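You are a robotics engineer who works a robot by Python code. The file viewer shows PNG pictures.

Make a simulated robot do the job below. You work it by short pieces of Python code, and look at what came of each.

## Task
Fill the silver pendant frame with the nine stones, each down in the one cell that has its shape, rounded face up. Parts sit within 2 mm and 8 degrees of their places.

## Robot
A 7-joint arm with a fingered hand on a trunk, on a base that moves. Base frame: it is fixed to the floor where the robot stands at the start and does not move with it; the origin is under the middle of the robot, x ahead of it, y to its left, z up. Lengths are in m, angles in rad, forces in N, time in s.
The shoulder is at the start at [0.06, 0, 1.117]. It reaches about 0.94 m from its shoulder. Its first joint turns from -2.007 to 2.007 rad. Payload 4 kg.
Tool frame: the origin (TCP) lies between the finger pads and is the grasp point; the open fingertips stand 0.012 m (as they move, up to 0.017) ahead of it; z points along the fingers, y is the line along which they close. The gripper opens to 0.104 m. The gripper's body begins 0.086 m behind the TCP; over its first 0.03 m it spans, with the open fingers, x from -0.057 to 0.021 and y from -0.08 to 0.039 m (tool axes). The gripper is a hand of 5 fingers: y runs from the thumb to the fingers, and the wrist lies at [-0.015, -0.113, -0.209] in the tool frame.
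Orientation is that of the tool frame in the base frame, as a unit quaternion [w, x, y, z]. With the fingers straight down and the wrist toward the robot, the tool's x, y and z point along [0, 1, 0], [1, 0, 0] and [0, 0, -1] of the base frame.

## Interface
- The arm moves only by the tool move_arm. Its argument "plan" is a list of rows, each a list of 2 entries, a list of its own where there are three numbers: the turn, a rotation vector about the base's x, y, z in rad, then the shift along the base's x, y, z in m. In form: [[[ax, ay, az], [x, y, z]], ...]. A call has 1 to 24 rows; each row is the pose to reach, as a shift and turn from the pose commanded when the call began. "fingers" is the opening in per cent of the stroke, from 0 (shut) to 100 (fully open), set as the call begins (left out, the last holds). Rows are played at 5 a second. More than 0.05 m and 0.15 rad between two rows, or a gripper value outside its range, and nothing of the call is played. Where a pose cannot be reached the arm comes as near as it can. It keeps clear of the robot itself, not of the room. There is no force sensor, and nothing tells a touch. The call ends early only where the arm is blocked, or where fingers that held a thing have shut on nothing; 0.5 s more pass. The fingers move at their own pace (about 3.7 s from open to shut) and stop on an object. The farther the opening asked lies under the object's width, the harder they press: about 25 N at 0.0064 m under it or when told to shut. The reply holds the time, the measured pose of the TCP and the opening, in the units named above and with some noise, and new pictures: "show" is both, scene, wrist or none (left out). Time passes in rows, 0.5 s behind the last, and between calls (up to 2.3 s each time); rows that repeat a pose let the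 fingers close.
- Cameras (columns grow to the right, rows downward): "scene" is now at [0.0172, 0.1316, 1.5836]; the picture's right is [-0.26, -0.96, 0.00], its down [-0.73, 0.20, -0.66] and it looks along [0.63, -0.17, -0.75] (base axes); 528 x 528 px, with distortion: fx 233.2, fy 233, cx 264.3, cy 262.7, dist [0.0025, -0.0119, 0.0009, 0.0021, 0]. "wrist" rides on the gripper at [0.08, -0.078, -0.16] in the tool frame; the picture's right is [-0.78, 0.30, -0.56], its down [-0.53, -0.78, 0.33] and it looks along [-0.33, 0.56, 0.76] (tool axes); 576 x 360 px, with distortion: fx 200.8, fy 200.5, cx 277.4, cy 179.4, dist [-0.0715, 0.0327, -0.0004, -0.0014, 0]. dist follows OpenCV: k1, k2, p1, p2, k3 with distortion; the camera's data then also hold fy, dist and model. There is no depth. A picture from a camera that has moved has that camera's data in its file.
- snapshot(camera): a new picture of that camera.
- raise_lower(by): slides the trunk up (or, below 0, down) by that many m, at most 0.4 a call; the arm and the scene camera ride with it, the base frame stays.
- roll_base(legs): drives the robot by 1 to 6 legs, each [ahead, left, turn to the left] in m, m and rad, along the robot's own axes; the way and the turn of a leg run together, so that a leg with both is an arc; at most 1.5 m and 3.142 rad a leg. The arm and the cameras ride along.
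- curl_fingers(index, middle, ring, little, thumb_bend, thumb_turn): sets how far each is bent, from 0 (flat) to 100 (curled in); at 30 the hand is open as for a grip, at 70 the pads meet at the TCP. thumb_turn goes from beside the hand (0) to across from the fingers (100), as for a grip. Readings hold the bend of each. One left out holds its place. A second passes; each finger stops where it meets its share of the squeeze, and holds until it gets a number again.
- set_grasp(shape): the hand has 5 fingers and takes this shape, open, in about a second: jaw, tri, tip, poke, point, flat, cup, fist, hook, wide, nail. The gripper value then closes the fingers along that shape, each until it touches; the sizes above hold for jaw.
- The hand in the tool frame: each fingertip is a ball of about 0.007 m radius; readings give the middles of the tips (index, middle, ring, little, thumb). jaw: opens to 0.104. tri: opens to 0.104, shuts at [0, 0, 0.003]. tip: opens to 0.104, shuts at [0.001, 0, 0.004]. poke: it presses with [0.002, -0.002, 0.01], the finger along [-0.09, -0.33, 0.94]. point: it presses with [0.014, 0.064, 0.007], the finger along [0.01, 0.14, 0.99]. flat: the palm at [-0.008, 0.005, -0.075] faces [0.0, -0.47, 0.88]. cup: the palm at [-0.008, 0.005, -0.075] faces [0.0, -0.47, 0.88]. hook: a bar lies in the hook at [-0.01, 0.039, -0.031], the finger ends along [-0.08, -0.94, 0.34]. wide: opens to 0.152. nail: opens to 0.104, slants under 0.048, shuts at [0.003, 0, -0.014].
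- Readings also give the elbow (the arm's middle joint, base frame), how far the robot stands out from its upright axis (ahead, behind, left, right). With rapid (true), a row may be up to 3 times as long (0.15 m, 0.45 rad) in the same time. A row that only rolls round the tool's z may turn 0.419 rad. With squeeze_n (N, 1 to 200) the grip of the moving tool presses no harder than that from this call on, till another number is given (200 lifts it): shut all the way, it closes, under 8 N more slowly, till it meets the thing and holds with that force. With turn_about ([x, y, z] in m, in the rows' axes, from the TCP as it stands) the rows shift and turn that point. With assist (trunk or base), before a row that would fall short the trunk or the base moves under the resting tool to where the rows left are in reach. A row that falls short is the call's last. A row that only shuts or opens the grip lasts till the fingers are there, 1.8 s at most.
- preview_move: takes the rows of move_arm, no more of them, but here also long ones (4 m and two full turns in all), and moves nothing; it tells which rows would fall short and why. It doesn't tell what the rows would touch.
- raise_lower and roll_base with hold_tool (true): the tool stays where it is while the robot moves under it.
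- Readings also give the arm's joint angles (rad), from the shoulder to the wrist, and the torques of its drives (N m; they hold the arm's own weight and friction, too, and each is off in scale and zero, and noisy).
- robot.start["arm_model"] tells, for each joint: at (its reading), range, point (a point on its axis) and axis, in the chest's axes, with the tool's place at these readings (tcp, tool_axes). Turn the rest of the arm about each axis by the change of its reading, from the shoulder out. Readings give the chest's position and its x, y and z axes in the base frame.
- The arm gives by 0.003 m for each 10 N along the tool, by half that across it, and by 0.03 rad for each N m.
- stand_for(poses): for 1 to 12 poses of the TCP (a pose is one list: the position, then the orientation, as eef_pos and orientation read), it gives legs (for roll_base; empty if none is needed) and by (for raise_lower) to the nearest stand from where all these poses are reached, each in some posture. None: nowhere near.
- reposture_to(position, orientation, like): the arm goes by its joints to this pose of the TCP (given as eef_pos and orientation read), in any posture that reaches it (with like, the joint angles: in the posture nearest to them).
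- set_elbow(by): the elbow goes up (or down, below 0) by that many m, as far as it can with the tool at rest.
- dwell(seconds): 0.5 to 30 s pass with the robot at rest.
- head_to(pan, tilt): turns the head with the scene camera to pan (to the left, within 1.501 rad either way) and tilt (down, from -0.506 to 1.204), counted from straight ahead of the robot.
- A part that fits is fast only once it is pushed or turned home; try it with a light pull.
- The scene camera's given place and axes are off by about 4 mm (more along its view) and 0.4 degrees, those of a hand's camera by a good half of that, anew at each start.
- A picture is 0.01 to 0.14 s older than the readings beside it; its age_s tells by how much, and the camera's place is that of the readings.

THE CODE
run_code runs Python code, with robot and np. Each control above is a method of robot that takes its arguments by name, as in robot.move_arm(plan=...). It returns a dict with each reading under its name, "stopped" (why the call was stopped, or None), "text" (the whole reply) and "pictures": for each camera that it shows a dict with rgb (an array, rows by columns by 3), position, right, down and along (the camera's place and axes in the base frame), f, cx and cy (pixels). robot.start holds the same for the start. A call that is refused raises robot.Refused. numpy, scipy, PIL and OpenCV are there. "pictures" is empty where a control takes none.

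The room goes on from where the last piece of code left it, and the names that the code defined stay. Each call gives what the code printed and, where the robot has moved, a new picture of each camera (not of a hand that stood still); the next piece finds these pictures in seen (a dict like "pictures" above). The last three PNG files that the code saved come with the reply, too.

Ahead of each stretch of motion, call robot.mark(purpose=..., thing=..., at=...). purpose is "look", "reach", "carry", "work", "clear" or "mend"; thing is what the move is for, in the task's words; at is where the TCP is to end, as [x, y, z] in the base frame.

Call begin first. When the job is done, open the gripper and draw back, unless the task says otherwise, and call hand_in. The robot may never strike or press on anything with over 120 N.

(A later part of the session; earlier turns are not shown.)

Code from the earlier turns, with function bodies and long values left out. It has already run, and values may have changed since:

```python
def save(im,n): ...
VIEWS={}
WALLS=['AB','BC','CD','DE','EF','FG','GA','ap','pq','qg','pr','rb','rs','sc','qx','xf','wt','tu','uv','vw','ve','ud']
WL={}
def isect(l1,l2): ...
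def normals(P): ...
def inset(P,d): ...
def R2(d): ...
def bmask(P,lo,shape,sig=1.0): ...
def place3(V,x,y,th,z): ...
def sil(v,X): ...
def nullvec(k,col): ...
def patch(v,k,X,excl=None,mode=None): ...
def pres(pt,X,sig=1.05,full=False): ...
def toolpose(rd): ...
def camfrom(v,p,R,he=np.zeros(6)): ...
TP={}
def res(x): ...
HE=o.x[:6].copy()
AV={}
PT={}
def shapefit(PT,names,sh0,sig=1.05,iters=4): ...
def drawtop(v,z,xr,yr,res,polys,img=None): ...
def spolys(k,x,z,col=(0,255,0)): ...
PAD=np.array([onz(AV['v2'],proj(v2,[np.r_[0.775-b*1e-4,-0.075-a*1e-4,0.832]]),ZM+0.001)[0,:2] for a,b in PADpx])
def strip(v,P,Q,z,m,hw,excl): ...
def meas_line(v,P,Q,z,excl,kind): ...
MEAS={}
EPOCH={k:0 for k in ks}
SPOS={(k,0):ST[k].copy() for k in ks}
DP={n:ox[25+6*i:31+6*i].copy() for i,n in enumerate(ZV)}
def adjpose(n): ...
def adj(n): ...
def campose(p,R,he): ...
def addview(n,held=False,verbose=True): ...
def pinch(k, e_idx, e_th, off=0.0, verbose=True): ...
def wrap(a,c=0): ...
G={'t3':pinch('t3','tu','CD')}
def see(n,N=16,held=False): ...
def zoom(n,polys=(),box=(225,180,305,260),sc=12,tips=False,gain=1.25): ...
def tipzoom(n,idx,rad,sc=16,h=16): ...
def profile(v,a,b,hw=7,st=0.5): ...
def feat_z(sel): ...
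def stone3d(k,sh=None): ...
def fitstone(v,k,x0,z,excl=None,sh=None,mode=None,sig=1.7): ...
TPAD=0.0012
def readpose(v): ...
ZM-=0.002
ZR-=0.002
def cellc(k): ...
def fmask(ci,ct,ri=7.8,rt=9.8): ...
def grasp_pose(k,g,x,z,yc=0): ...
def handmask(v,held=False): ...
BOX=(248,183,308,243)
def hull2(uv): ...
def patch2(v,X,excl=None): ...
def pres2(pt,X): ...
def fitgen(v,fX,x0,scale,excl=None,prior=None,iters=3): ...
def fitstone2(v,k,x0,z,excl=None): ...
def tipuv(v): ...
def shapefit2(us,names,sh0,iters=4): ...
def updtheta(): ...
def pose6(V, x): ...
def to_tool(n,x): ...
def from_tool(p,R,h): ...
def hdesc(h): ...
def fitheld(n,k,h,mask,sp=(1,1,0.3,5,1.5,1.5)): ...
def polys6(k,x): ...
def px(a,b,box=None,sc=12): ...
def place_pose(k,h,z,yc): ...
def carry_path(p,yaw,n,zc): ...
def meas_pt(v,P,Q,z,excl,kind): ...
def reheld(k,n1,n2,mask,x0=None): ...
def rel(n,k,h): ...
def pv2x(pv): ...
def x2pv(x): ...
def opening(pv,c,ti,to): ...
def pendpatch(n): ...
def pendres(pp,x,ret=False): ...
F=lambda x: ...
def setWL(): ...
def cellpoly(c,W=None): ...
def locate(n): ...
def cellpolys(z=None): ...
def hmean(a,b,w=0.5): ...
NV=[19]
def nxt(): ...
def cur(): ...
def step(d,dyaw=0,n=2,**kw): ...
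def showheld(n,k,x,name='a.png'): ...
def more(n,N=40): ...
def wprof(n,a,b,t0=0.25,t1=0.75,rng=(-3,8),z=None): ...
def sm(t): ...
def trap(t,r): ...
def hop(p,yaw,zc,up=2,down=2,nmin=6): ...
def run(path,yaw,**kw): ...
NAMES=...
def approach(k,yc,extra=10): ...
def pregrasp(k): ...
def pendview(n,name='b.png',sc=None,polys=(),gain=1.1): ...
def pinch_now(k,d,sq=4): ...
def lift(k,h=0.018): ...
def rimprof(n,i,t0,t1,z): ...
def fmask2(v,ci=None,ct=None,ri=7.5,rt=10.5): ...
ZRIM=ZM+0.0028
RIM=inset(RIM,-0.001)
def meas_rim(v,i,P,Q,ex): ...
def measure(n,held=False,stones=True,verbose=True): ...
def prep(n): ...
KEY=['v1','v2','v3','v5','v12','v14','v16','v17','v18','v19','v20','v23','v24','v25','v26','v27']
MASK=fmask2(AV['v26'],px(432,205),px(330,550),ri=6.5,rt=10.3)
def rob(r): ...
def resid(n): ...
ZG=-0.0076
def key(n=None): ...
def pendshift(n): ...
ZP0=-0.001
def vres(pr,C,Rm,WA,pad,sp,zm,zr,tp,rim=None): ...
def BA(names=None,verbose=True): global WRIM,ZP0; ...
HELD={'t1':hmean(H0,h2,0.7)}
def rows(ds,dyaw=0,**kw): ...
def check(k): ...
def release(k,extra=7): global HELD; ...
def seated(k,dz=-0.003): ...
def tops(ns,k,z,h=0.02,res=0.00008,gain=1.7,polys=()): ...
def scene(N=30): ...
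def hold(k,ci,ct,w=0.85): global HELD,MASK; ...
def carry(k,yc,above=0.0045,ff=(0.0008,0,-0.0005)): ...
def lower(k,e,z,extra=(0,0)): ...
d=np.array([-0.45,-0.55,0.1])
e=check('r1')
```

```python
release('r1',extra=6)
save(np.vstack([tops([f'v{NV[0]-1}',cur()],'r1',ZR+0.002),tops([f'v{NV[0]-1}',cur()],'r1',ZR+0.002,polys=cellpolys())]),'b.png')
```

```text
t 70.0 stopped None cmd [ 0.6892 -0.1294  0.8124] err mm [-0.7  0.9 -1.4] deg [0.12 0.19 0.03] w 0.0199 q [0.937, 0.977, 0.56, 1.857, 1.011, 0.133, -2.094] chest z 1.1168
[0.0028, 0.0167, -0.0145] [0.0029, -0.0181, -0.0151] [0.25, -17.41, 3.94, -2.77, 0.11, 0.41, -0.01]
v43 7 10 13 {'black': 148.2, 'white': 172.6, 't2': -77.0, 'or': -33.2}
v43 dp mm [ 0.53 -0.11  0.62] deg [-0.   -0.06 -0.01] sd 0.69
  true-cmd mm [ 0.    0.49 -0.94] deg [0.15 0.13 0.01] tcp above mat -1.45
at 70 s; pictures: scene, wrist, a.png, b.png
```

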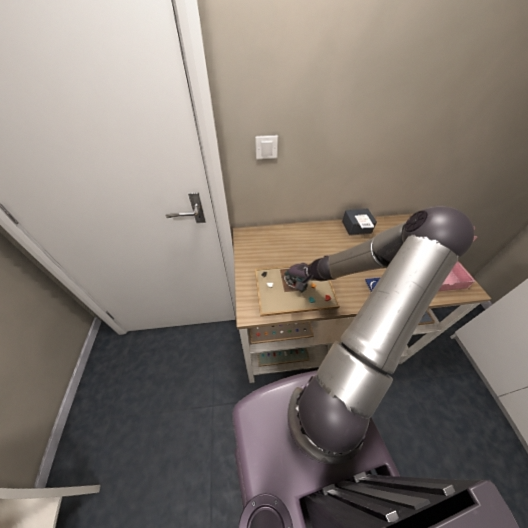

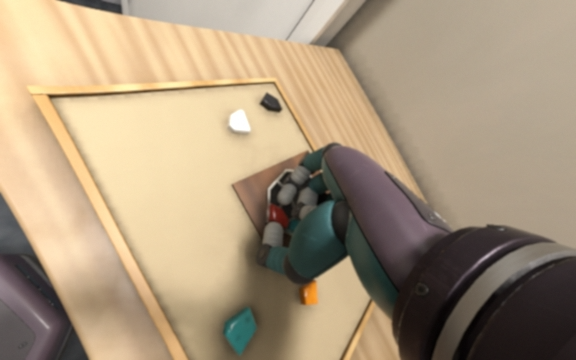

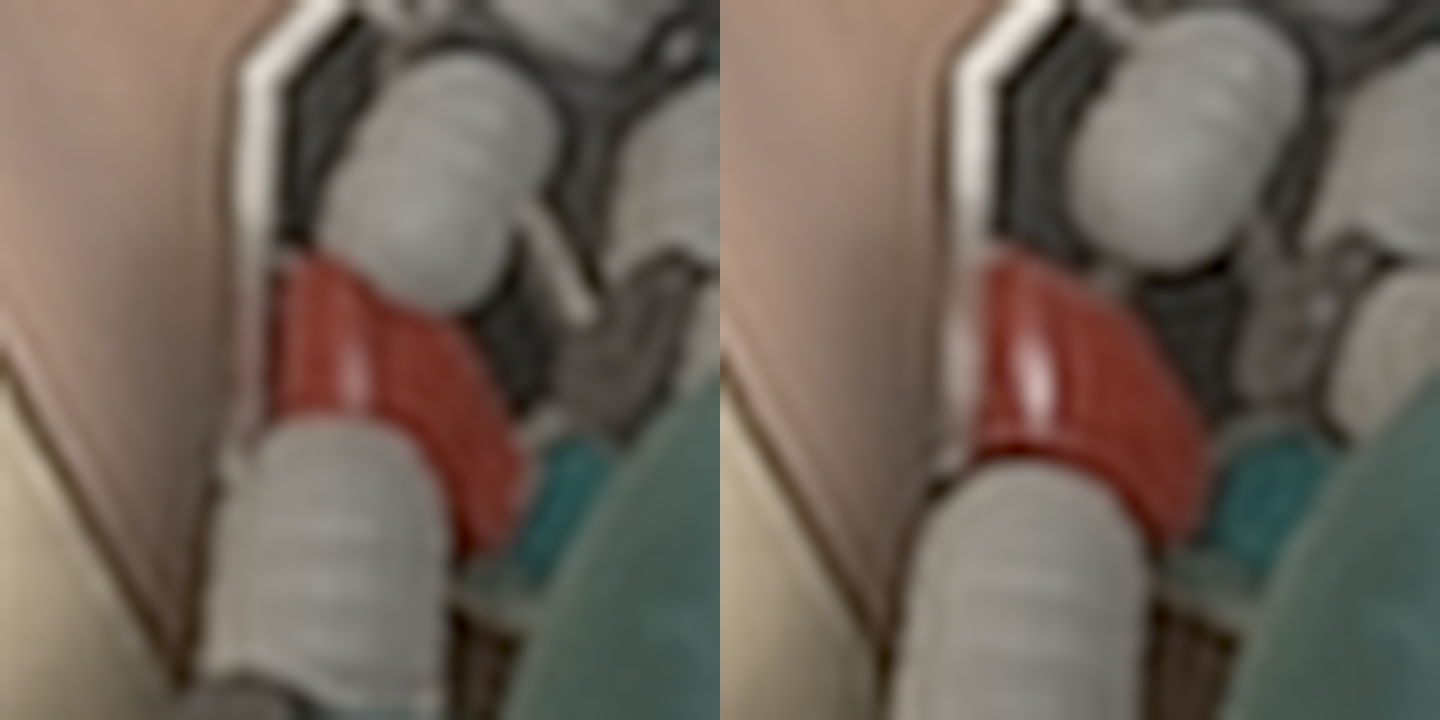

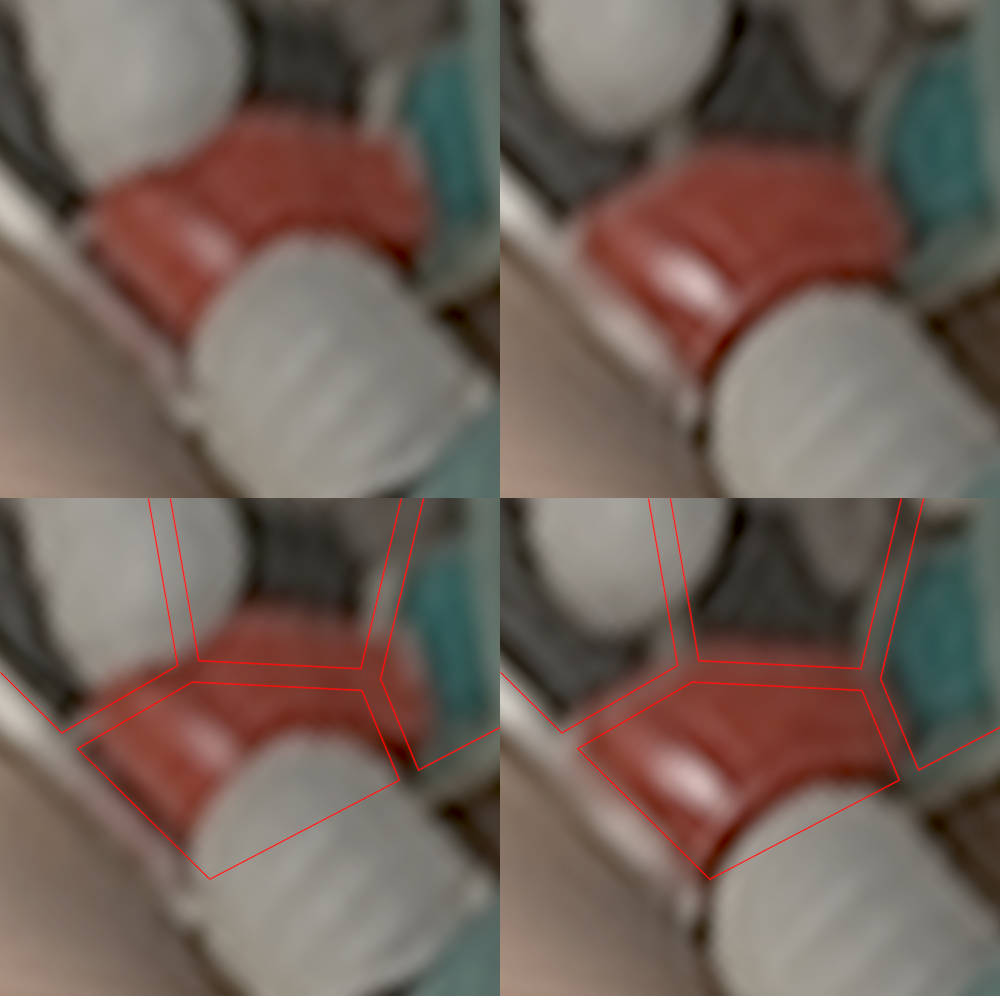

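```python
G['t2']=pinch('t2','GA','ap')
print([(PT[n,'t2'][0]-SPOS['t2',0])*[1e3,1e3,1] for n in('v18','v24','v34','v38','v41','v43')])
def rimroom(k,g,yc):
    x=SPOS[k,EPOCH[k]];c=x[:2]+R2(x[2])@g[0];yaw=wrap(g[1]+x[2],yc);a=np.array([np.cos(np.radians(yaw)),np.sin(np.radians(yaw))]);nn=normals(RIM)
    for nm,sg in(('index',1),('thumb',-1)):
        print(k,'yaw %.0f'%yaw,nm,[(i,round(((RIM[i]-c)@nn[i])/(sg*a@nn[i])*1e3-g[2]*500,1),round(float(np.degrees(np.arccos(sg*a@nn[i]))))) for i in range(4) if sg*a@nn[i]>0.05])
rimroom('t2',G['t2'],0)
for a in[('r2','pr','AB'),('r2','ap','BC'),('r2','ap','rb'),('black','qx','GA'),('black','qx','FG'),('blue','FG','vw'),('blue','xf','ve'),('white','pr','wt')]:rimroom(a[0],pinch(*a),0)
X=place3(stone3d('blue'),*SPOS['blue',0],ZM)[6:12,:2];print(((RIM[:2,None]-X)*normals(RIM)[:2,None]).sum(2)*1e3,SPOS['blue',0])
save(np.hstack([drawtop(AV[n],ZM,(0.73,0.785),(-0.3,-0.24),0.0001,spolys('blue',SPOS['blue',0],ZM)[:2]+[(np.c_[[RIM[1]+(RIM[0]-RIM[1])*0.2,RIM[1],RIM[1]+(RIM[2]-RIM[1])*0.3],[ZRIM]*3],(255,0,0))]) for n in('v2','v37')]),'a.png')
```

```text
t2 width 19.7 overlap -6.3..4.8 t 0.0 wedge -15 axis 65.5
[array([-0.2457,  0.0146,  0.4728]), array([-0.1768,  0.1215, -0.7078]), array([-0.4314, -0.0047,  0.2354]), array([ 0.1869, -0.105 , -0.4484]), array([ 0.1367,  0.088 , -0.3684]), array([ 0.4181,  0.0198, -0.7653])]
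t2 yaw -11 index [(0, np.float64(164.9), 2)]
t2 yaw -11 thumb [(2, np.float64(-6.0), 21)]
r2 width 20.6 overlap -9.0..2.5 t -2.0 wedge -31 axis 156.1
r2 yaw -2 index [(0, np.float64(162.1), 7), (3, np.float64(2227.3), 83)]
r2 yaw -2 thumb [(1, np.float64(212.8), 83), (2, np.float64(-24.6), 12)]
r2 width 22.2 overlap -7.7..-0.8 t -4.2 wedge -32 axis 88.8
r2 yaw -69 index [(0, np.float64(353.3), 61), (1, np.float64(20.6), 29)]
r2 yaw -69 thumb [(2, np.float64(-119.9), 79), (3, np.float64(286.4), 29)]
r2 width 19.1 overlap -4.4..11.3 t 0.1 wedge 35 axis 55.6
r2 yaw -102 index [(1, np.float64(18.4), 4), (2, np.float64(-44.7), 68)]
r2 yaw -102 thumb [(0, np.float64(2658.1), 86), (3, np.float64(250.0), 4)]
black width 18.0 overlap -1.5..10.1 t 3.0 wedge 11 axis -116.3
black yaw 31 index [(0, np.float64(32.3), 40), (3, np.float64(34.3), 50)]
black yaw 31 thumb [(1, np.float64(398.0), 51), (2, np.float64(197.2), 21)]
black width 17.1 overlap -9.0..1.9 t -2.6 wedge -28 axis -96.9
black yaw 51 index [(0, np.float64(41.6), 59), (3, np.float64(29.1), 31)]
black yaw 51 thumb [(1, np.float64(288.1), 31), (2, np.float64(250.6), 41)]
blue width 16.5 overlap -9.0..2.8 t -1.7 wedge -3 axis 98.5
blue yaw -61 index [(0, np.float64(17.4), 52), (1, np.float64(10.4), 38)]
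blue yaw -61 thumb [(2, np.float64(385.7), 71), (3, np.float64(335.1), 38)]
blue width 21.7 overlap -5.6..4.4 t -0.1 wedge -16 axis 22.4
blue yaw -137 index [(1, np.float64(11.2), 39), (2, np.float64(146.8), 33)]
blue yaw -137 thumb [(0, np.float64(13.2), 52), (3, np.float64(332.5), 38)]
white width 18.2 overlap -5.8..6.4 t 0.0 wedge -28 axis -25.2
white yaw 147 index [(2, np.float64(179.5), 43), (3, np.float64(90.9), 66)]
white yaw 147 thumb [(0, np.float64(82.8), 24), (1, np.float64(583.9), 66)]
[[16.7091 26.519  26.4003 12.3892  3.6284  6.9387]
 [ 3.8077 14.034  16.7844 28.1454 22.9384 10.9648]] [   0.7557   -0.2669 -159.3045]
at 70 s; pictures: a.png
```

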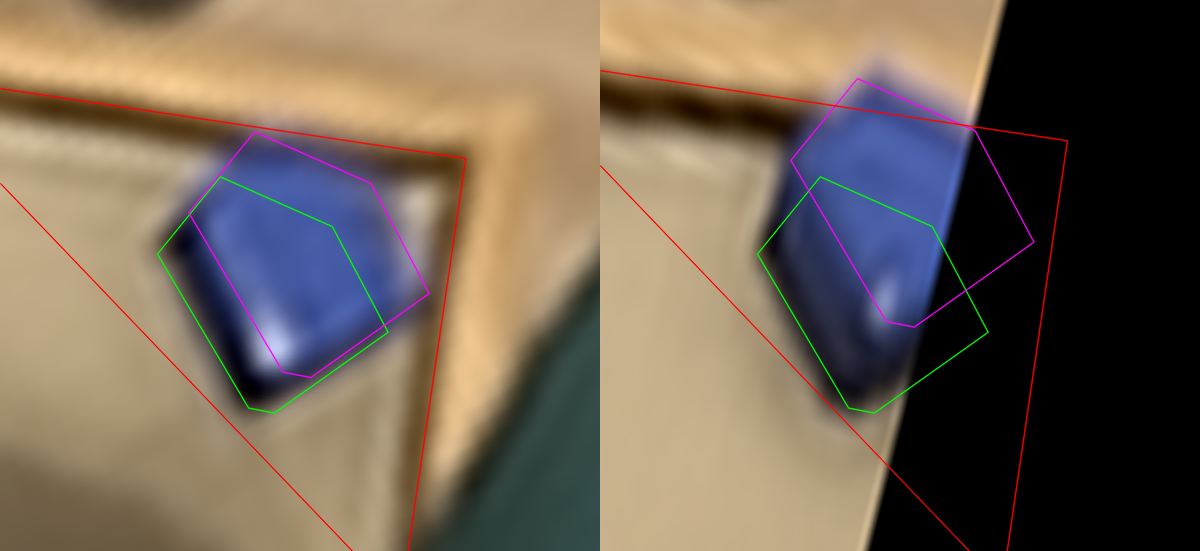

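```python
R_init=inset(np.array([(0.83-b*3e-4,0.06-a*3e-4) for a,b in[(216,78),(1143,213),(1043,886),(116,751)]]),-0.0005)
print(RIM,R_init)
near=(R_init[2],R_init[3]);RIM=np.array([RIM[0],RIM[1],isect((RIM[1],RIM[2]),near),isect(near,(RIM[3],RIM[0]))])
for n in('v35','v36','v37'):KEY.append(n)
for n in KEY:measure(n,verbose=False)
BA(KEY,verbose=False)
for n in KEY:measure(n,verbose=False)
BA(KEY);print(RIM,np.degrees(np.arctan2(*normals(RIM).T[::-1])))
rimroom('t2',G['t2'],0)
for a in[('r2','pr','AB'),('r2','ap','BC'),('r2','ap','rb')]:rimroom(a[0],pinch(*a),0)
```

```text
[[ 0.8102 -0.002 ]
 [ 0.7677 -0.2851]
 [ 0.6213 -0.2637]
 [ 0.5693  0.034 ]] [[ 0.8072 -0.0044]
 [ 0.7665 -0.2835]
 [ 0.5636 -0.2533]
 [ 0.6043  0.0258]]
HE [-0.28  1.68  0.  ] [ 0.02 -0.11  0.1 ] ZM 0.8129 ridge +5.11 pad 2.23 rim +2.18 w -1.27 rms 0.70
HE [-0.29  1.69  0.  ] [ 0.02 -0.11  0.11] ZM 0.8129 ridge +5.12 pad 2.35 rim +2.17 w -1.36 rms 0.70
v1 [-0.52 -0.06  0.43] [-0.03  0.01  0.03] sd 0.57 h 221.65
v2 [-0.38 -0.05 -0.75] [0.01 0.02 0.03] sd 0.62 h 78.79
v3 [ 0.16 -0.17  0.59] [ 0.   -0.03 -0.04] sd 0.83 h 34.28
v5 [-0.2   0.54 -0.19] [ 0.   -0.01  0.05] sd 0.59 h 13.50
v12 [ 0.13 -0.45 -0.13] [-0.02  0.02 -0.04] sd 0.35 h 11.66
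v14 [-0.3  -0.09 -0.32] [-0.01 -0.01  0.  ] sd 0.58 h 27.18
v16 [1.18 0.63 0.78] [ 0.02 -0.02 -0.01] sd 0.37 h -5.94
v17 [-0.31  0.32 -0.52] [-0.04  0.04 -0.  ] sd 0.64 h -7.45
v18 [ 0.32  0.54 -0.55] [0.03 0.03 0.02] sd 0.33 h 7.60
v19 [ 0.11 -0.33  0.59] [-0.03  0.01  0.03] sd 0.54 h 0.28
v20 [-0.74 -0.15 -0.54] [-0.01 -0.01  0.02] sd 0.59 h -2.08
v23 [ 0.55 -0.17 -0.13] [0.01 0.01 0.02] sd 0.58 h -2.32
v24 [-0.01  0.22  0.62] [0.   0.02 0.01] sd 0.57 h -2.98
v25 [ 0.29 -0.08  0.01] [ 0.02  0.01 -0.03] sd 2.14 h -6.28
v26 [-0.79  0.65 -0.67] [ 0.06  0.02 -0.01] sd 2.42 h -7.85
v27 [ 0.4  -0.22  0.62] [-0.02 -0.    0.01] sd 1.90 h 9.93
v28 [-0.14  0.84  0.04] [ 0.06 -0.03 -0.03] sd 0.61 h 2.51
v29 [-0.17 -0.52  0.26] [-0.01  0.04 -0.05] sd 0.60 h -0.37
v38 [ 0.14 -1.05 -0.3 ] [-0.02 -0.05 -0.01] sd 0.60 h 2.27
v35 [ 0.41  0.11 -0.09] [-0.01  0.    0.01] sd 0.23 h -5.26
v36 [0.17 0.41 0.36] [ 0.   -0.01  0.01] sd 0.10 h -8.03
v37 [-0.09 -0.77 -0.02] [-0.01 -0.   -0.01] sd 0.31 h 9.11
[[ 0.8103 -0.0022]
 [ 0.7676 -0.2854]
 [ 0.563  -0.2549]
 [ 0.6056  0.0285]] [ -8.589  -98.4697 171.4551  81.4618]
t2 yaw -11 index [(0, np.float64(164.8), 2)]
t2 yaw -11 thumb [(2, np.float64(22.6), 2)]
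r2 width 20.6 overlap -8.9..2.5 t -2.0 wedge -31 axis 156.0
r2 yaw -2 index [(0, np.float64(162.0), 7), (3, np.float64(2232.2), 83)]
r2 yaw -2 thumb [(1, np.float64(211.0), 83), (2, np.float64(25.7), 7)]
r2 width 22.1 overlap -7.7..-0.8 t -4.2 wedge -32 axis 88.7
r2 yaw -69 index [(0, np.float64(353.2), 61), (1, np.float64(20.6), 29)]
r2 yaw -69 thumb [(2, np.float64(45.8), 61), (3, np.float64(286.1), 29)]
r2 width 19.0 overlap -4.3..11.3 t 0.2 wedge 35 axis 55.6
r2 yaw -102 index [(1, np.float64(18.4), 4), (2, np.float64(540.7), 86)]
r2 yaw -102 thumb [(0, np.float64(2653.5), 86), (3, np.float64(249.7), 4)]
at 70 s; pictures: none, as the robot has not moved
```

```python
for n in('v25','v26','v3'):resid(n);print([(a[0],bool(a[1]),a[2][0].round().tolist()) for a in MEAS[n]['r']])
print(list(MEAS['v25']['s']))
```

```text
v25 [  1.8   1.8  -0.4  -0.7  -1.  -12.5 -12.4 -12.4  -1.2   0.5  -2.   -0.3   0.3   0.2   0.2   0.2  -0.   -0.1   0.2  -0.1   0.1] h -6.28
[(2, True, [234.0, 221.0]), (2, True, [231.0, 194.0]), (2, True, [228.0, 169.0]), (2, True, [225.0, 146.0]), (3, False, [247.0, 128.0]), (3, False, [265.0, 132.0]), (3, False, [282.0, 135.0]), (3, False, [296.0, 137.0]), (3, False, [309.0, 140.0])]
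v26 [  2.9 -10.5 -10.5 -10.6  -3.5   2.8   0.4   0.3   0.3   0.2  -0.   -0.3  -0.1  -0.6  -0.2] h -7.85
[(2, True, [235.0, 223.0]), (2, True, [232.0, 196.0]), (2, True, [229.0, 170.0]), (2, True, [226.0, 147.0]), (3, False, [248.0, 129.0]), (3, False, [266.0, 132.0]), (3, False, [282.0, 135.0]), (3, False, [297.0, 138.0]), (3, False, [310.0, 140.0])]
v3 [-0.1  0.1  0.  -0.1  0.   0.2  0.3 -0.3 -0.1 -0.4  0.4  0.3  0.5  0.2  0.1 -0.8 -0.1 -1.3 -0.7 -0.3 -0.9 -0.5 -0.5 -0.4 -0.3 -0.2 -0.6 -0.1  0.1 -0.   0.5  0.5  0.3  0.1 -1.  -0.1  1.   0.   0.3
 -0.   0.1 -0.1 -0.3 -0.3  0.  -0.  -0.2  0.1  0.4 -0.1 -0.3 -0.   0.1  0.1  0.1 -0.4 -0.6 -0.4 -0.4 -0.4 -0.   0.2  0.3  0.6  0.3  0.  -0.1  0.8 -0.3 -0.5 -0.4 -0.3 -0.3 -0.3 -0.1 -0.1 -0.2  0.2
  0.6  0.1 -0.5 -0.3  0.6 -7.9 -8.9 -8.8  0.6  0.4  0.6 -0.1 -0.   0.4 -0.1  0.   0.3  0.7 -1.6 -1.9 -0.7 -0.7 -1.2 -0.7 -0.5 -1.  -0.2  0.3 -0.  -0.1 -0.1 -0.1 -0.  -0.  -0.1  0.1  0.  -0.1 -0.
  0.   0.2] h 34.28
[(0, False, [103.0, 54.0]), (0, False, [127.0, 71.0]), (0, False, [149.0, 86.0]), (0, False, [169.0, 101.0]), (0, False, [188.0, 114.0]), (0, False, [206.0, 127.0]), (0, False, [223.0, 139.0]), (0, False, [239.0, 150.0]), (0, False, [254.0, 161.0]), (1, False, [280.0, 300.0]), (1, False, [273.0, 323.0]), (3, False, [24.0, 50.0]), (3, False, [53.0, 41.0])]
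[('t1', 0), ('r1', 0)]
at 70 s; pictures: none, as the robot has not moved
```

```python
_meas_pt=meas_pt
def meas_pt(v,P,Q,z,excl,kind):
    if kind=='step':
        d=Q-P;n=np.array([d[1],-d[0]]);n*=np.sign((P-PAD.mean(0))@n);z=ZM+ZP0+TPAD*((v['position'][:2]-P)@n<0)
    return _meas_pt(v,P,Q,z,excl,kind)
def gate(n,th=3.5):
    M=MEAS[n];r=vres(prep(n),*campose(*adjpose(n),HE),np.array([WL[w] for w in WALLS]),PAD,SPOS,ZM,ZR,TPAD);a=len(M['w']);b=a+len(M['p']);c=b+2*len(M['s'])
    M['w']=[m for m,x in zip(M['w'],r[:a]) if abs(x)<th];M['p']=[m for m,x in zip(M['p'],r[a:b]) if abs(x)<th];M['r']=[m for m,x in zip(M['r'],r[c:]) if abs(x)<th]
def addview(n,held=False,verbose=True):
    TP[n]=readpose(VIEWS[n]);DP[n]=np.zeros(6)
    measure(n,held,True,False);locate(n);measure(n,held,True,verbose);locate(n);gate(n);sd=locate(n)
    print(n,'dp mm',(DP[n][:3]*1e3).round(2),'deg',np.degrees(DP[n][3:]).round(2),'sd %.2f'%sd)
def key(n=None):
    n=n or cur()
    if n not in KEY:KEY.append(n)
    BA(KEY,verbose=False);measure(n,verbose=False);gate(n);BA(KEY,verbose=False);resid(n)
def vres(pr,C,Rm,WA,pad,sp,zm,zr,tp,rim=None):
    rim,zrim,zp0=rim or (RIM,ZRIM,ZP0)
    def hit(r,z):
        w=r@Rm.T;t=(z-C[2])/w[:,2];return C[:2]+w[:,:2]*t[:,None],t*r[:,2]/200.*np.sqrt(1/abs(w[:,2]))
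    def dist(X,P,Q):
        d=Q-P;return ((X-P)[:,1]*d[:,0]-(X-P)[:,0]*d[:,1])/np.linalg.norm(d,axis=1)
    X,sc=hit(pr['wr'],zr);r1=dist(X,WA[pr['wi'],0],WA[pr['wi'],1])/sc/np.where(pr['wi']<7,0.2,0.15)
    pn=normals(pad);near=((C[:2]-pad)*pn).sum(1)>0
    X,sc=hit(pr['pr'],zm+zp0+tp*(~near[pr['pi']]));r2=dist(X,pad[pr['pi']],pad[(pr['pi']+1)%4])/sc/0.25
    X,sc=hit(pr['sr'],zm+0.003);r3=((X-np.array([sp[k][:2] for k in pr['sk']]).reshape(-1,2))/(np.maximum(sc,0.0008)*pr['ss'])[:,None]).ravel()
    X,sc=hit(pr['rr'],zrim);r4=(((X-rim[pr['ri']])*normals(rim)[pr['ri']]).sum(1)-0.006*pr['ro'])/np.maximum(sc,0.0007)/(0.25+0.15*pr['ro'])
    return np.r_[r1,r2,r3,r4]
ZP0=-0.0017;TPAD=0.00265
for n in KEY:measure(n,verbose=False);gate(n,5)
BA(KEY,verbose=False)
for n in KEY:measure(n,verbose=False);gate(n)
BA(KEY,verbose=False);updtheta()
print({n:round((adjpose(n)[0][2]-ZM)*1e3,2) for n in('v17','v20','v23','v26','v29','v36')})
EPOCH['t2']=1;SPOS['t2',1]=SPOS['t2',0].copy()
def approach(k,yc,extra=9,dz=0.0012):
    p,yaw=grasp_pose(k,G[k],SPOS[k,EPOCH[k]],ZM+ZG,yc)
    robot.mark(purpose='reach',thing=NAMES[k],at=p.round(4).tolist())
    run(hop(p+[0.0006,0,dz],yaw,ZM+0.014),yaw,fingers=(G[k][2]*1e3+extra)/1.04)
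    see(nxt(),24);return pregrasp(k)
d=approach('t2',-10,extra=8)
pendview(cur())
```

```text
HE [-0.09  1.63  0.  ] [ 0.03 -0.14  0.05] ZM 0.8128 ridge +4.99 pad 2.53 rim +2.21 w -1.56 rms 0.48
HE [-0.13  1.67  0.  ] [ 0.03 -0.14  0.06] ZM 0.8129 ridge +4.99 pad 2.75 rim +2.15 w -1.80 rms 0.49
{'v17': np.float64(-7.46), 'v20': np.float64(-2.07), 'v23': np.float64(-2.3), 'v26': np.float64(-7.41), 'v29': np.float64(-0.23), 'v36': np.float64(-7.99)}
t 73.0 stopped None cmd [ 0.6101 -0.1723  0.8065] err mm [-0.6  2.5 -1.6] deg [ 0.07 -0.09 -0.24] w 0.028 q [1.487, 1.302, 1.037, 2.171, 0.705, -0.67, -1.756] chest z 1.1183
 tips [0.0028, 0.0207, -0.0139] [0.003, -0.0224, -0.0153] tau [-0.22, -13.73, 5.36, 0.35, -0.33, 0.18, -0.06]
v44 32 32 20 {'black': 147.1, 'white': 172.6, 't2': -76.8}
v44 dp mm [-0.32 -1.19  1.35] deg [-0.01 -0.14 -0.02] sd 0.77
  true-cmd mm [-1.18  0.82 -0.01] deg [ 0.07 -0.18 -0.3 ] tcp above mat -6.41
fit [  0.6088  -0.1693 -76.7701] map [  0.6084  -0.1687 -76.3313] sd 0.80
to go [ 0.58 -0.82 -1.19] 0.0
at 73 s; pictures: scene, wrist, a.png, b.png
```

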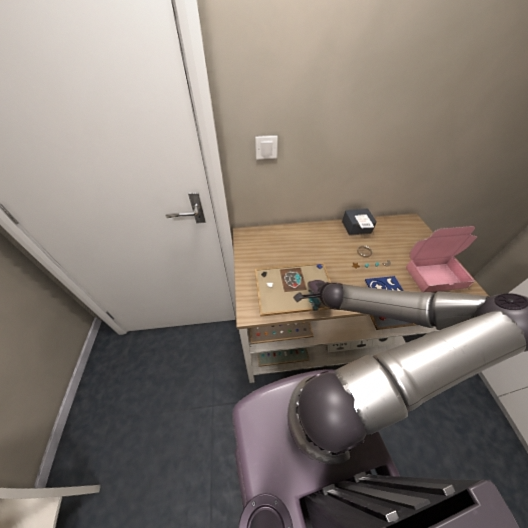

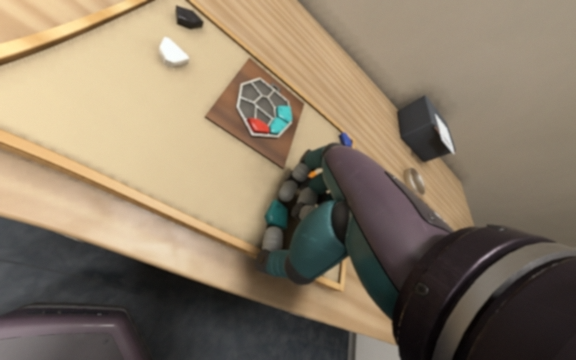

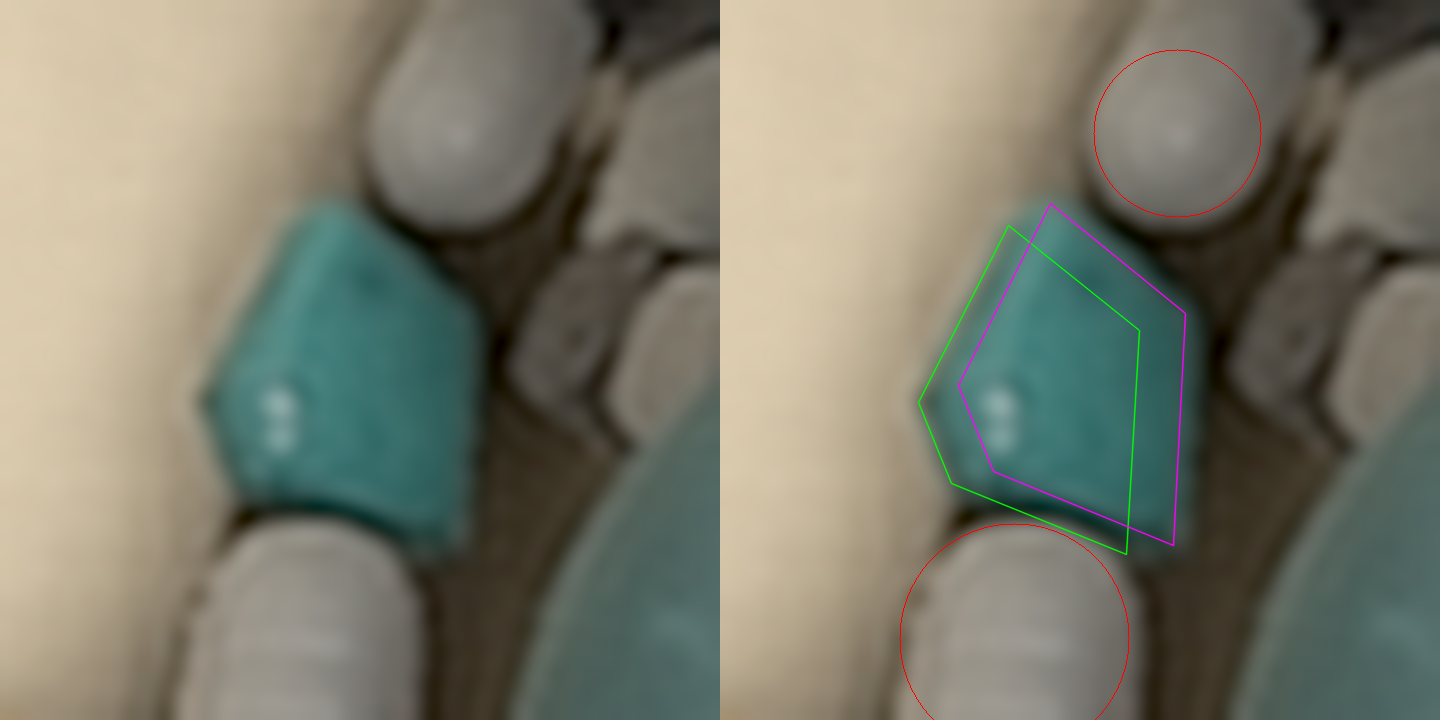

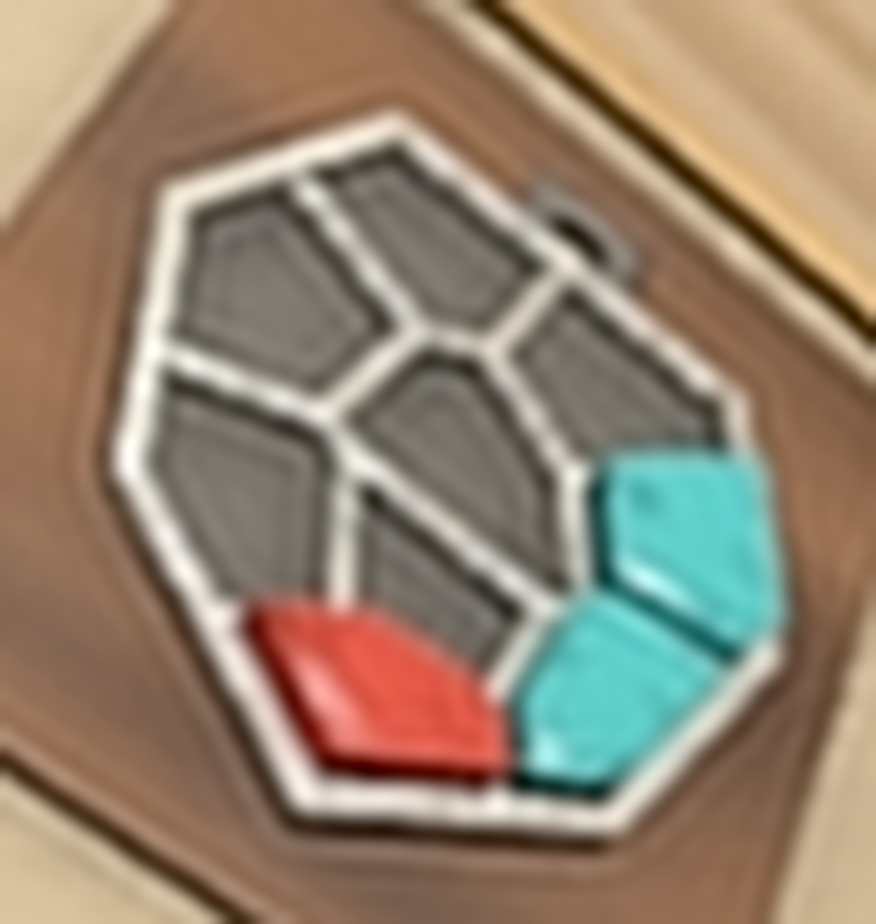

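```python
key();d=pregrasp('t2')
pendview(cur(),'b.png',polys=seated('t1',-0.0025)+seated('t3',-0.0025)+seated('r1',-0.0025))
pinch_now('t2',d*[0.7,0.7,1]);nA=cur()
lift('t2');nB=cur()
```

```text
HE [-0.16  1.77  0.  ] [ 0.02 -0.13  0.12] ZM 0.8128 ridge +4.92 pad 2.47 rim +2.11 w -1.61 rms 0.51
HE [-0.14  1.75  0.  ] [ 0.02 -0.13  0.12] ZM 0.8128 ridge +4.88 pad 2.43 rim +2.14 w -1.58 rms 0.51
v44 [ 0.2  0.7  1.6  0.8  0.2  0.4  0.5  0.4  0.4  0.4  0.8  0.8  0.5  0.2 -0.6  0.   0.1  0.4 -0.4  0.5 -0.  -0.7 -0.4 -0.1  0.2 -0.8 -0.7 -0.3 -0.8 -1.1  0.9  0.6 -0.2 -0.5 -0.5 -0.6 -0.8 -0.8 -0.9
 -1.  -0.9  1.   1.   0.4  0.2 -0.   0.2  0.3 -0.6 -0.  -0.6 -0.6 -0.8 -1.  -1.1 -1.2 -1.2 -1.4 -1.3 -1.1 -1.1 -1.2 -0.9 -1.  -1.  -0.1 -0.3  3.  -1.4  0.  -0.   0.1  0.1 -0.   0.2  0.4  0.6  0.4
  0.2  0.2 -0.1  0.4  0.2  0.2  0.2  0.2  0.1  0.1  0.   0.1 -0. ] h -6.28
fit [  0.609   -0.1693 -76.635 ] map [  0.609   -0.1694 -76.3313] sd 0.82
to go [ 1.14 -1.6  -1.32] 0.0
t 73.8 stopped None cmd [ 0.6109 -0.1734  0.8051] err mm [-1.4  1.7  0.1] deg [ 0.16 -0.02 -0.17] w 0.028 q [1.484, 1.299, 1.033, 2.164, 0.714, -0.663, -1.761] chest z 1.1183
 tips [0.0028, 0.0207, -0.0139] [0.003, -0.0224, -0.0153] tau [0.0, -14.7, 5.12, -0.18, -0.42, 0.03, -0.1]
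t 75.3 stopped None cmd [ 0.6109 -0.1734  0.8051] err mm [-1.   1.3 -0.3] deg [ 0.07 -0.09 -0.17] w 0.0156 q [1.485, 1.304, 1.033, 2.164, 0.705, -0.663, -1.759] chest z 1.1182
 tips [0.0034, 0.014, -0.0139] [0.0037, -0.0158, -0.0148] tau [-0.03, -14.02, 5.82, 0.61, -0.58, 0.05, 0.01]
v45 33 32 19 {'black': 147.7, 'white': 171.2}
v45 dp mm [ 0.03 -0.49  0.53] deg [ 0.01 -0.05  0.03] sd 0.61
  true-cmd mm [-0.81  0.36  0.23] deg [ 0.09 -0.14 -0.22] tcp above mat -7.37
t 76.6 stopped None cmd [ 0.6109 -0.1734  0.8231] err mm [-1.2 -1.6 -0. ] deg [ 0.07 -0.09 -0.17] w 0.0155 q [1.491, 1.236, 1.054, 2.182, 0.766, -0.637, -1.763] chest z 1.1182
 tips [0.0034, 0.014, -0.0139] [0.0031, -0.0174, -0.0144] tau [0.42, -14.87, 6.56, 0.33, -0.45, 0.24, -0.05]
v46 34 32 24 {'black': 147.1, 'white': 172.9}
v46 dp mm [0.04 0.41 0.18] deg [ 0. -0.  0.] sd 0.54
  true-cmd mm [-1.15 -0.87 -0.01] deg [ 0.09 -0.13 -0.16] tcp above mat 10.39
at 77 s; pictures: scene, wrist, b.png, a.png
```

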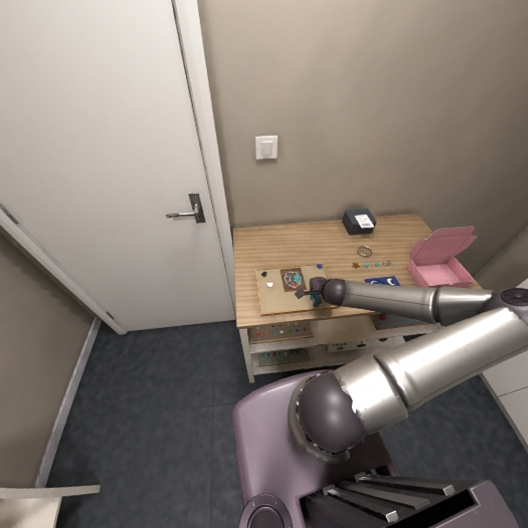

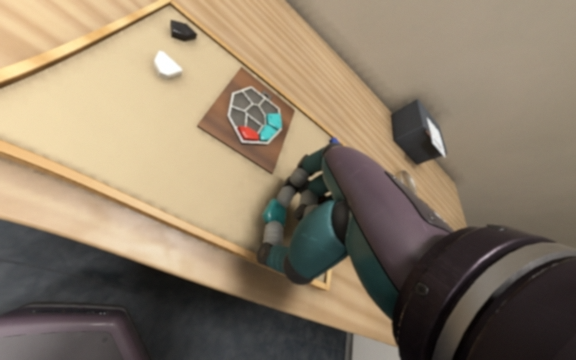

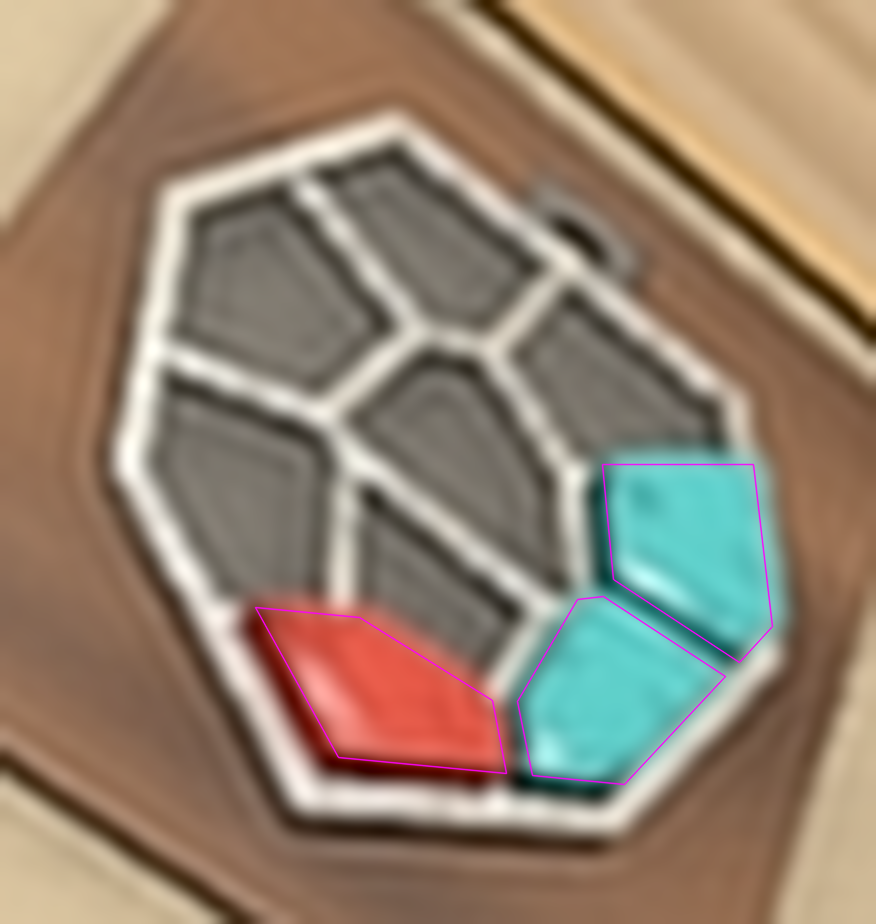

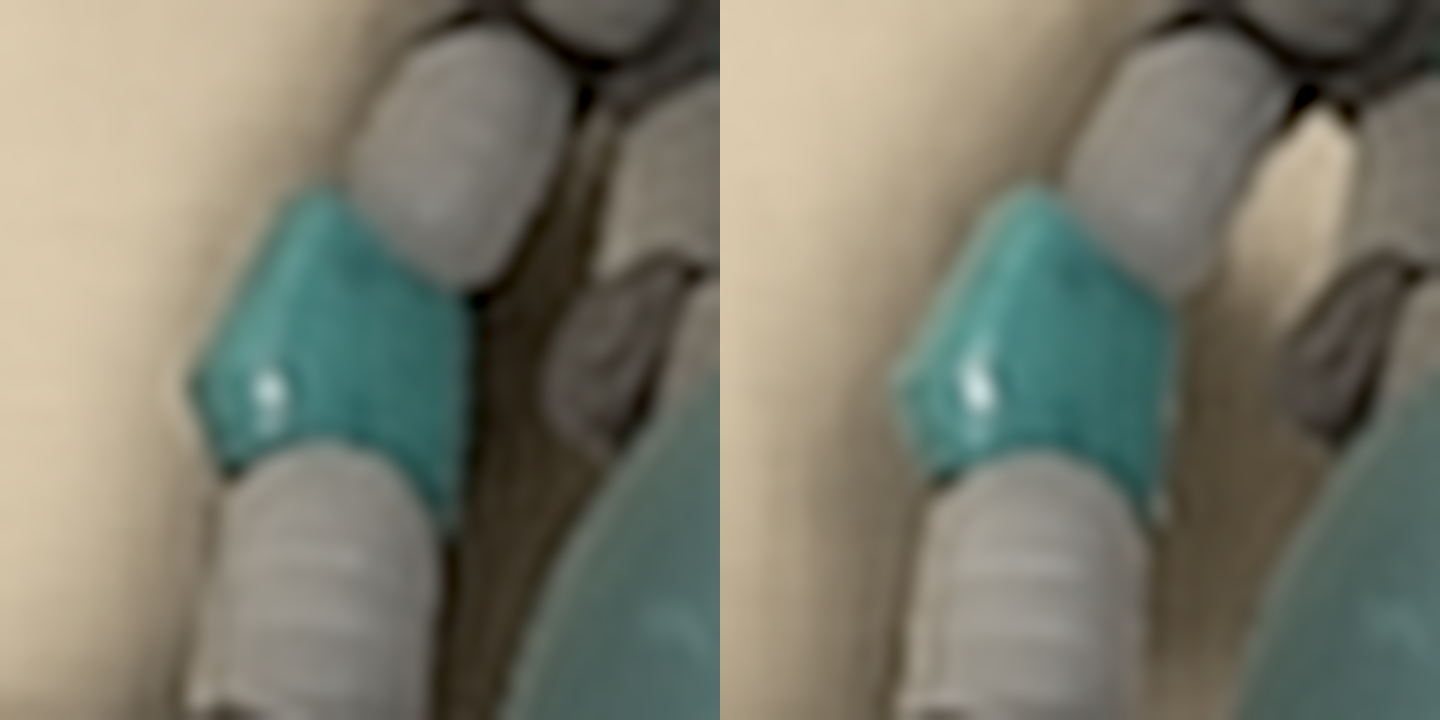

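```python
def hold(k,ci,ct,w=1.0,sp=(0.5,0.5,0.7,5,2,2)):
    global MASK,HELD
    MASK=fmask2(AV[nA],px(*ci),px(*ct),ri=6.5,rt=10.3)
    x,sd,se=fitstone2(AV[nA],k,SPOS[k,EPOCH[k]],ZM,MASK);H0=to_tool(nA,np.r_[x[:2],ZM,x[2],0,0]);S_=SPOS[k,EPOCH[k]]
    print('before',hdesc(to_tool(nA,np.r_[S_[:2],ZM,S_[2],0,0])));print('on mat',hdesc(H0),'sd %.2f'%sd)
    h2,x2=fitheld(nB,k,H0,MASK,sp=sp);HELD={k:h2 if w==1 else hmean(H0,h2,w)}
    save(np.hstack([zoom(nB,box=BOX,gain=1.5),zoom(nB,polys6(k,x2),box=BOX,gain=1.5)]),'b.png')
hold('t2',(432,205),(328,552))
e=carry('t2',65,above=0.0042,ff=(0.0008,0,0))
```

```text
before [ -1.74   3.42   7.37 -65.32  -0.12   0.12]
on mat [ -0.41   3.6    7.36 -65.5   -0.12   0.12] sd 0.71
v46 held [ -0.76   4.06   6.68 -67.57  -0.61  -0.6 ] sd 0.66 [0.11 0.11 0.17 0.64 0.6  0.62]
t 79.8 stopped None cmd [ 0.7524 -0.1252  0.8152] err mm [-0.2  1.9  0.2] deg [ 0.25  0.07 -0.17] w 0.0151 q [0.59, 1.086, 0.229, 1.328, 0.585, 0.888, -2.061] chest z 1.1174
 tips [0.0034, 0.014, -0.0139] [0.0026, -0.0181, -0.0145] tau [0.61, -21.31, 2.54, -5.39, 0.59, 0.31, -0.03]
v47 25 8 17 {'black': 147.3, 'white': 173.0, 'or': -31.9}
v47 dp mm [ 0.01 -0.72 -0.07] deg [0.05 0.05 0.02] sd 0.64
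  true-cmd mm [-0.36  0.49  0.53] deg [ 0.21  0.12 -0.18] tcp above mat 2.94
stone - cell [ 0.46  0.46  4.75 -0.19  0.52 -0.68]
at 80 s; pictures: scene, wrist, b.png, a.png
```

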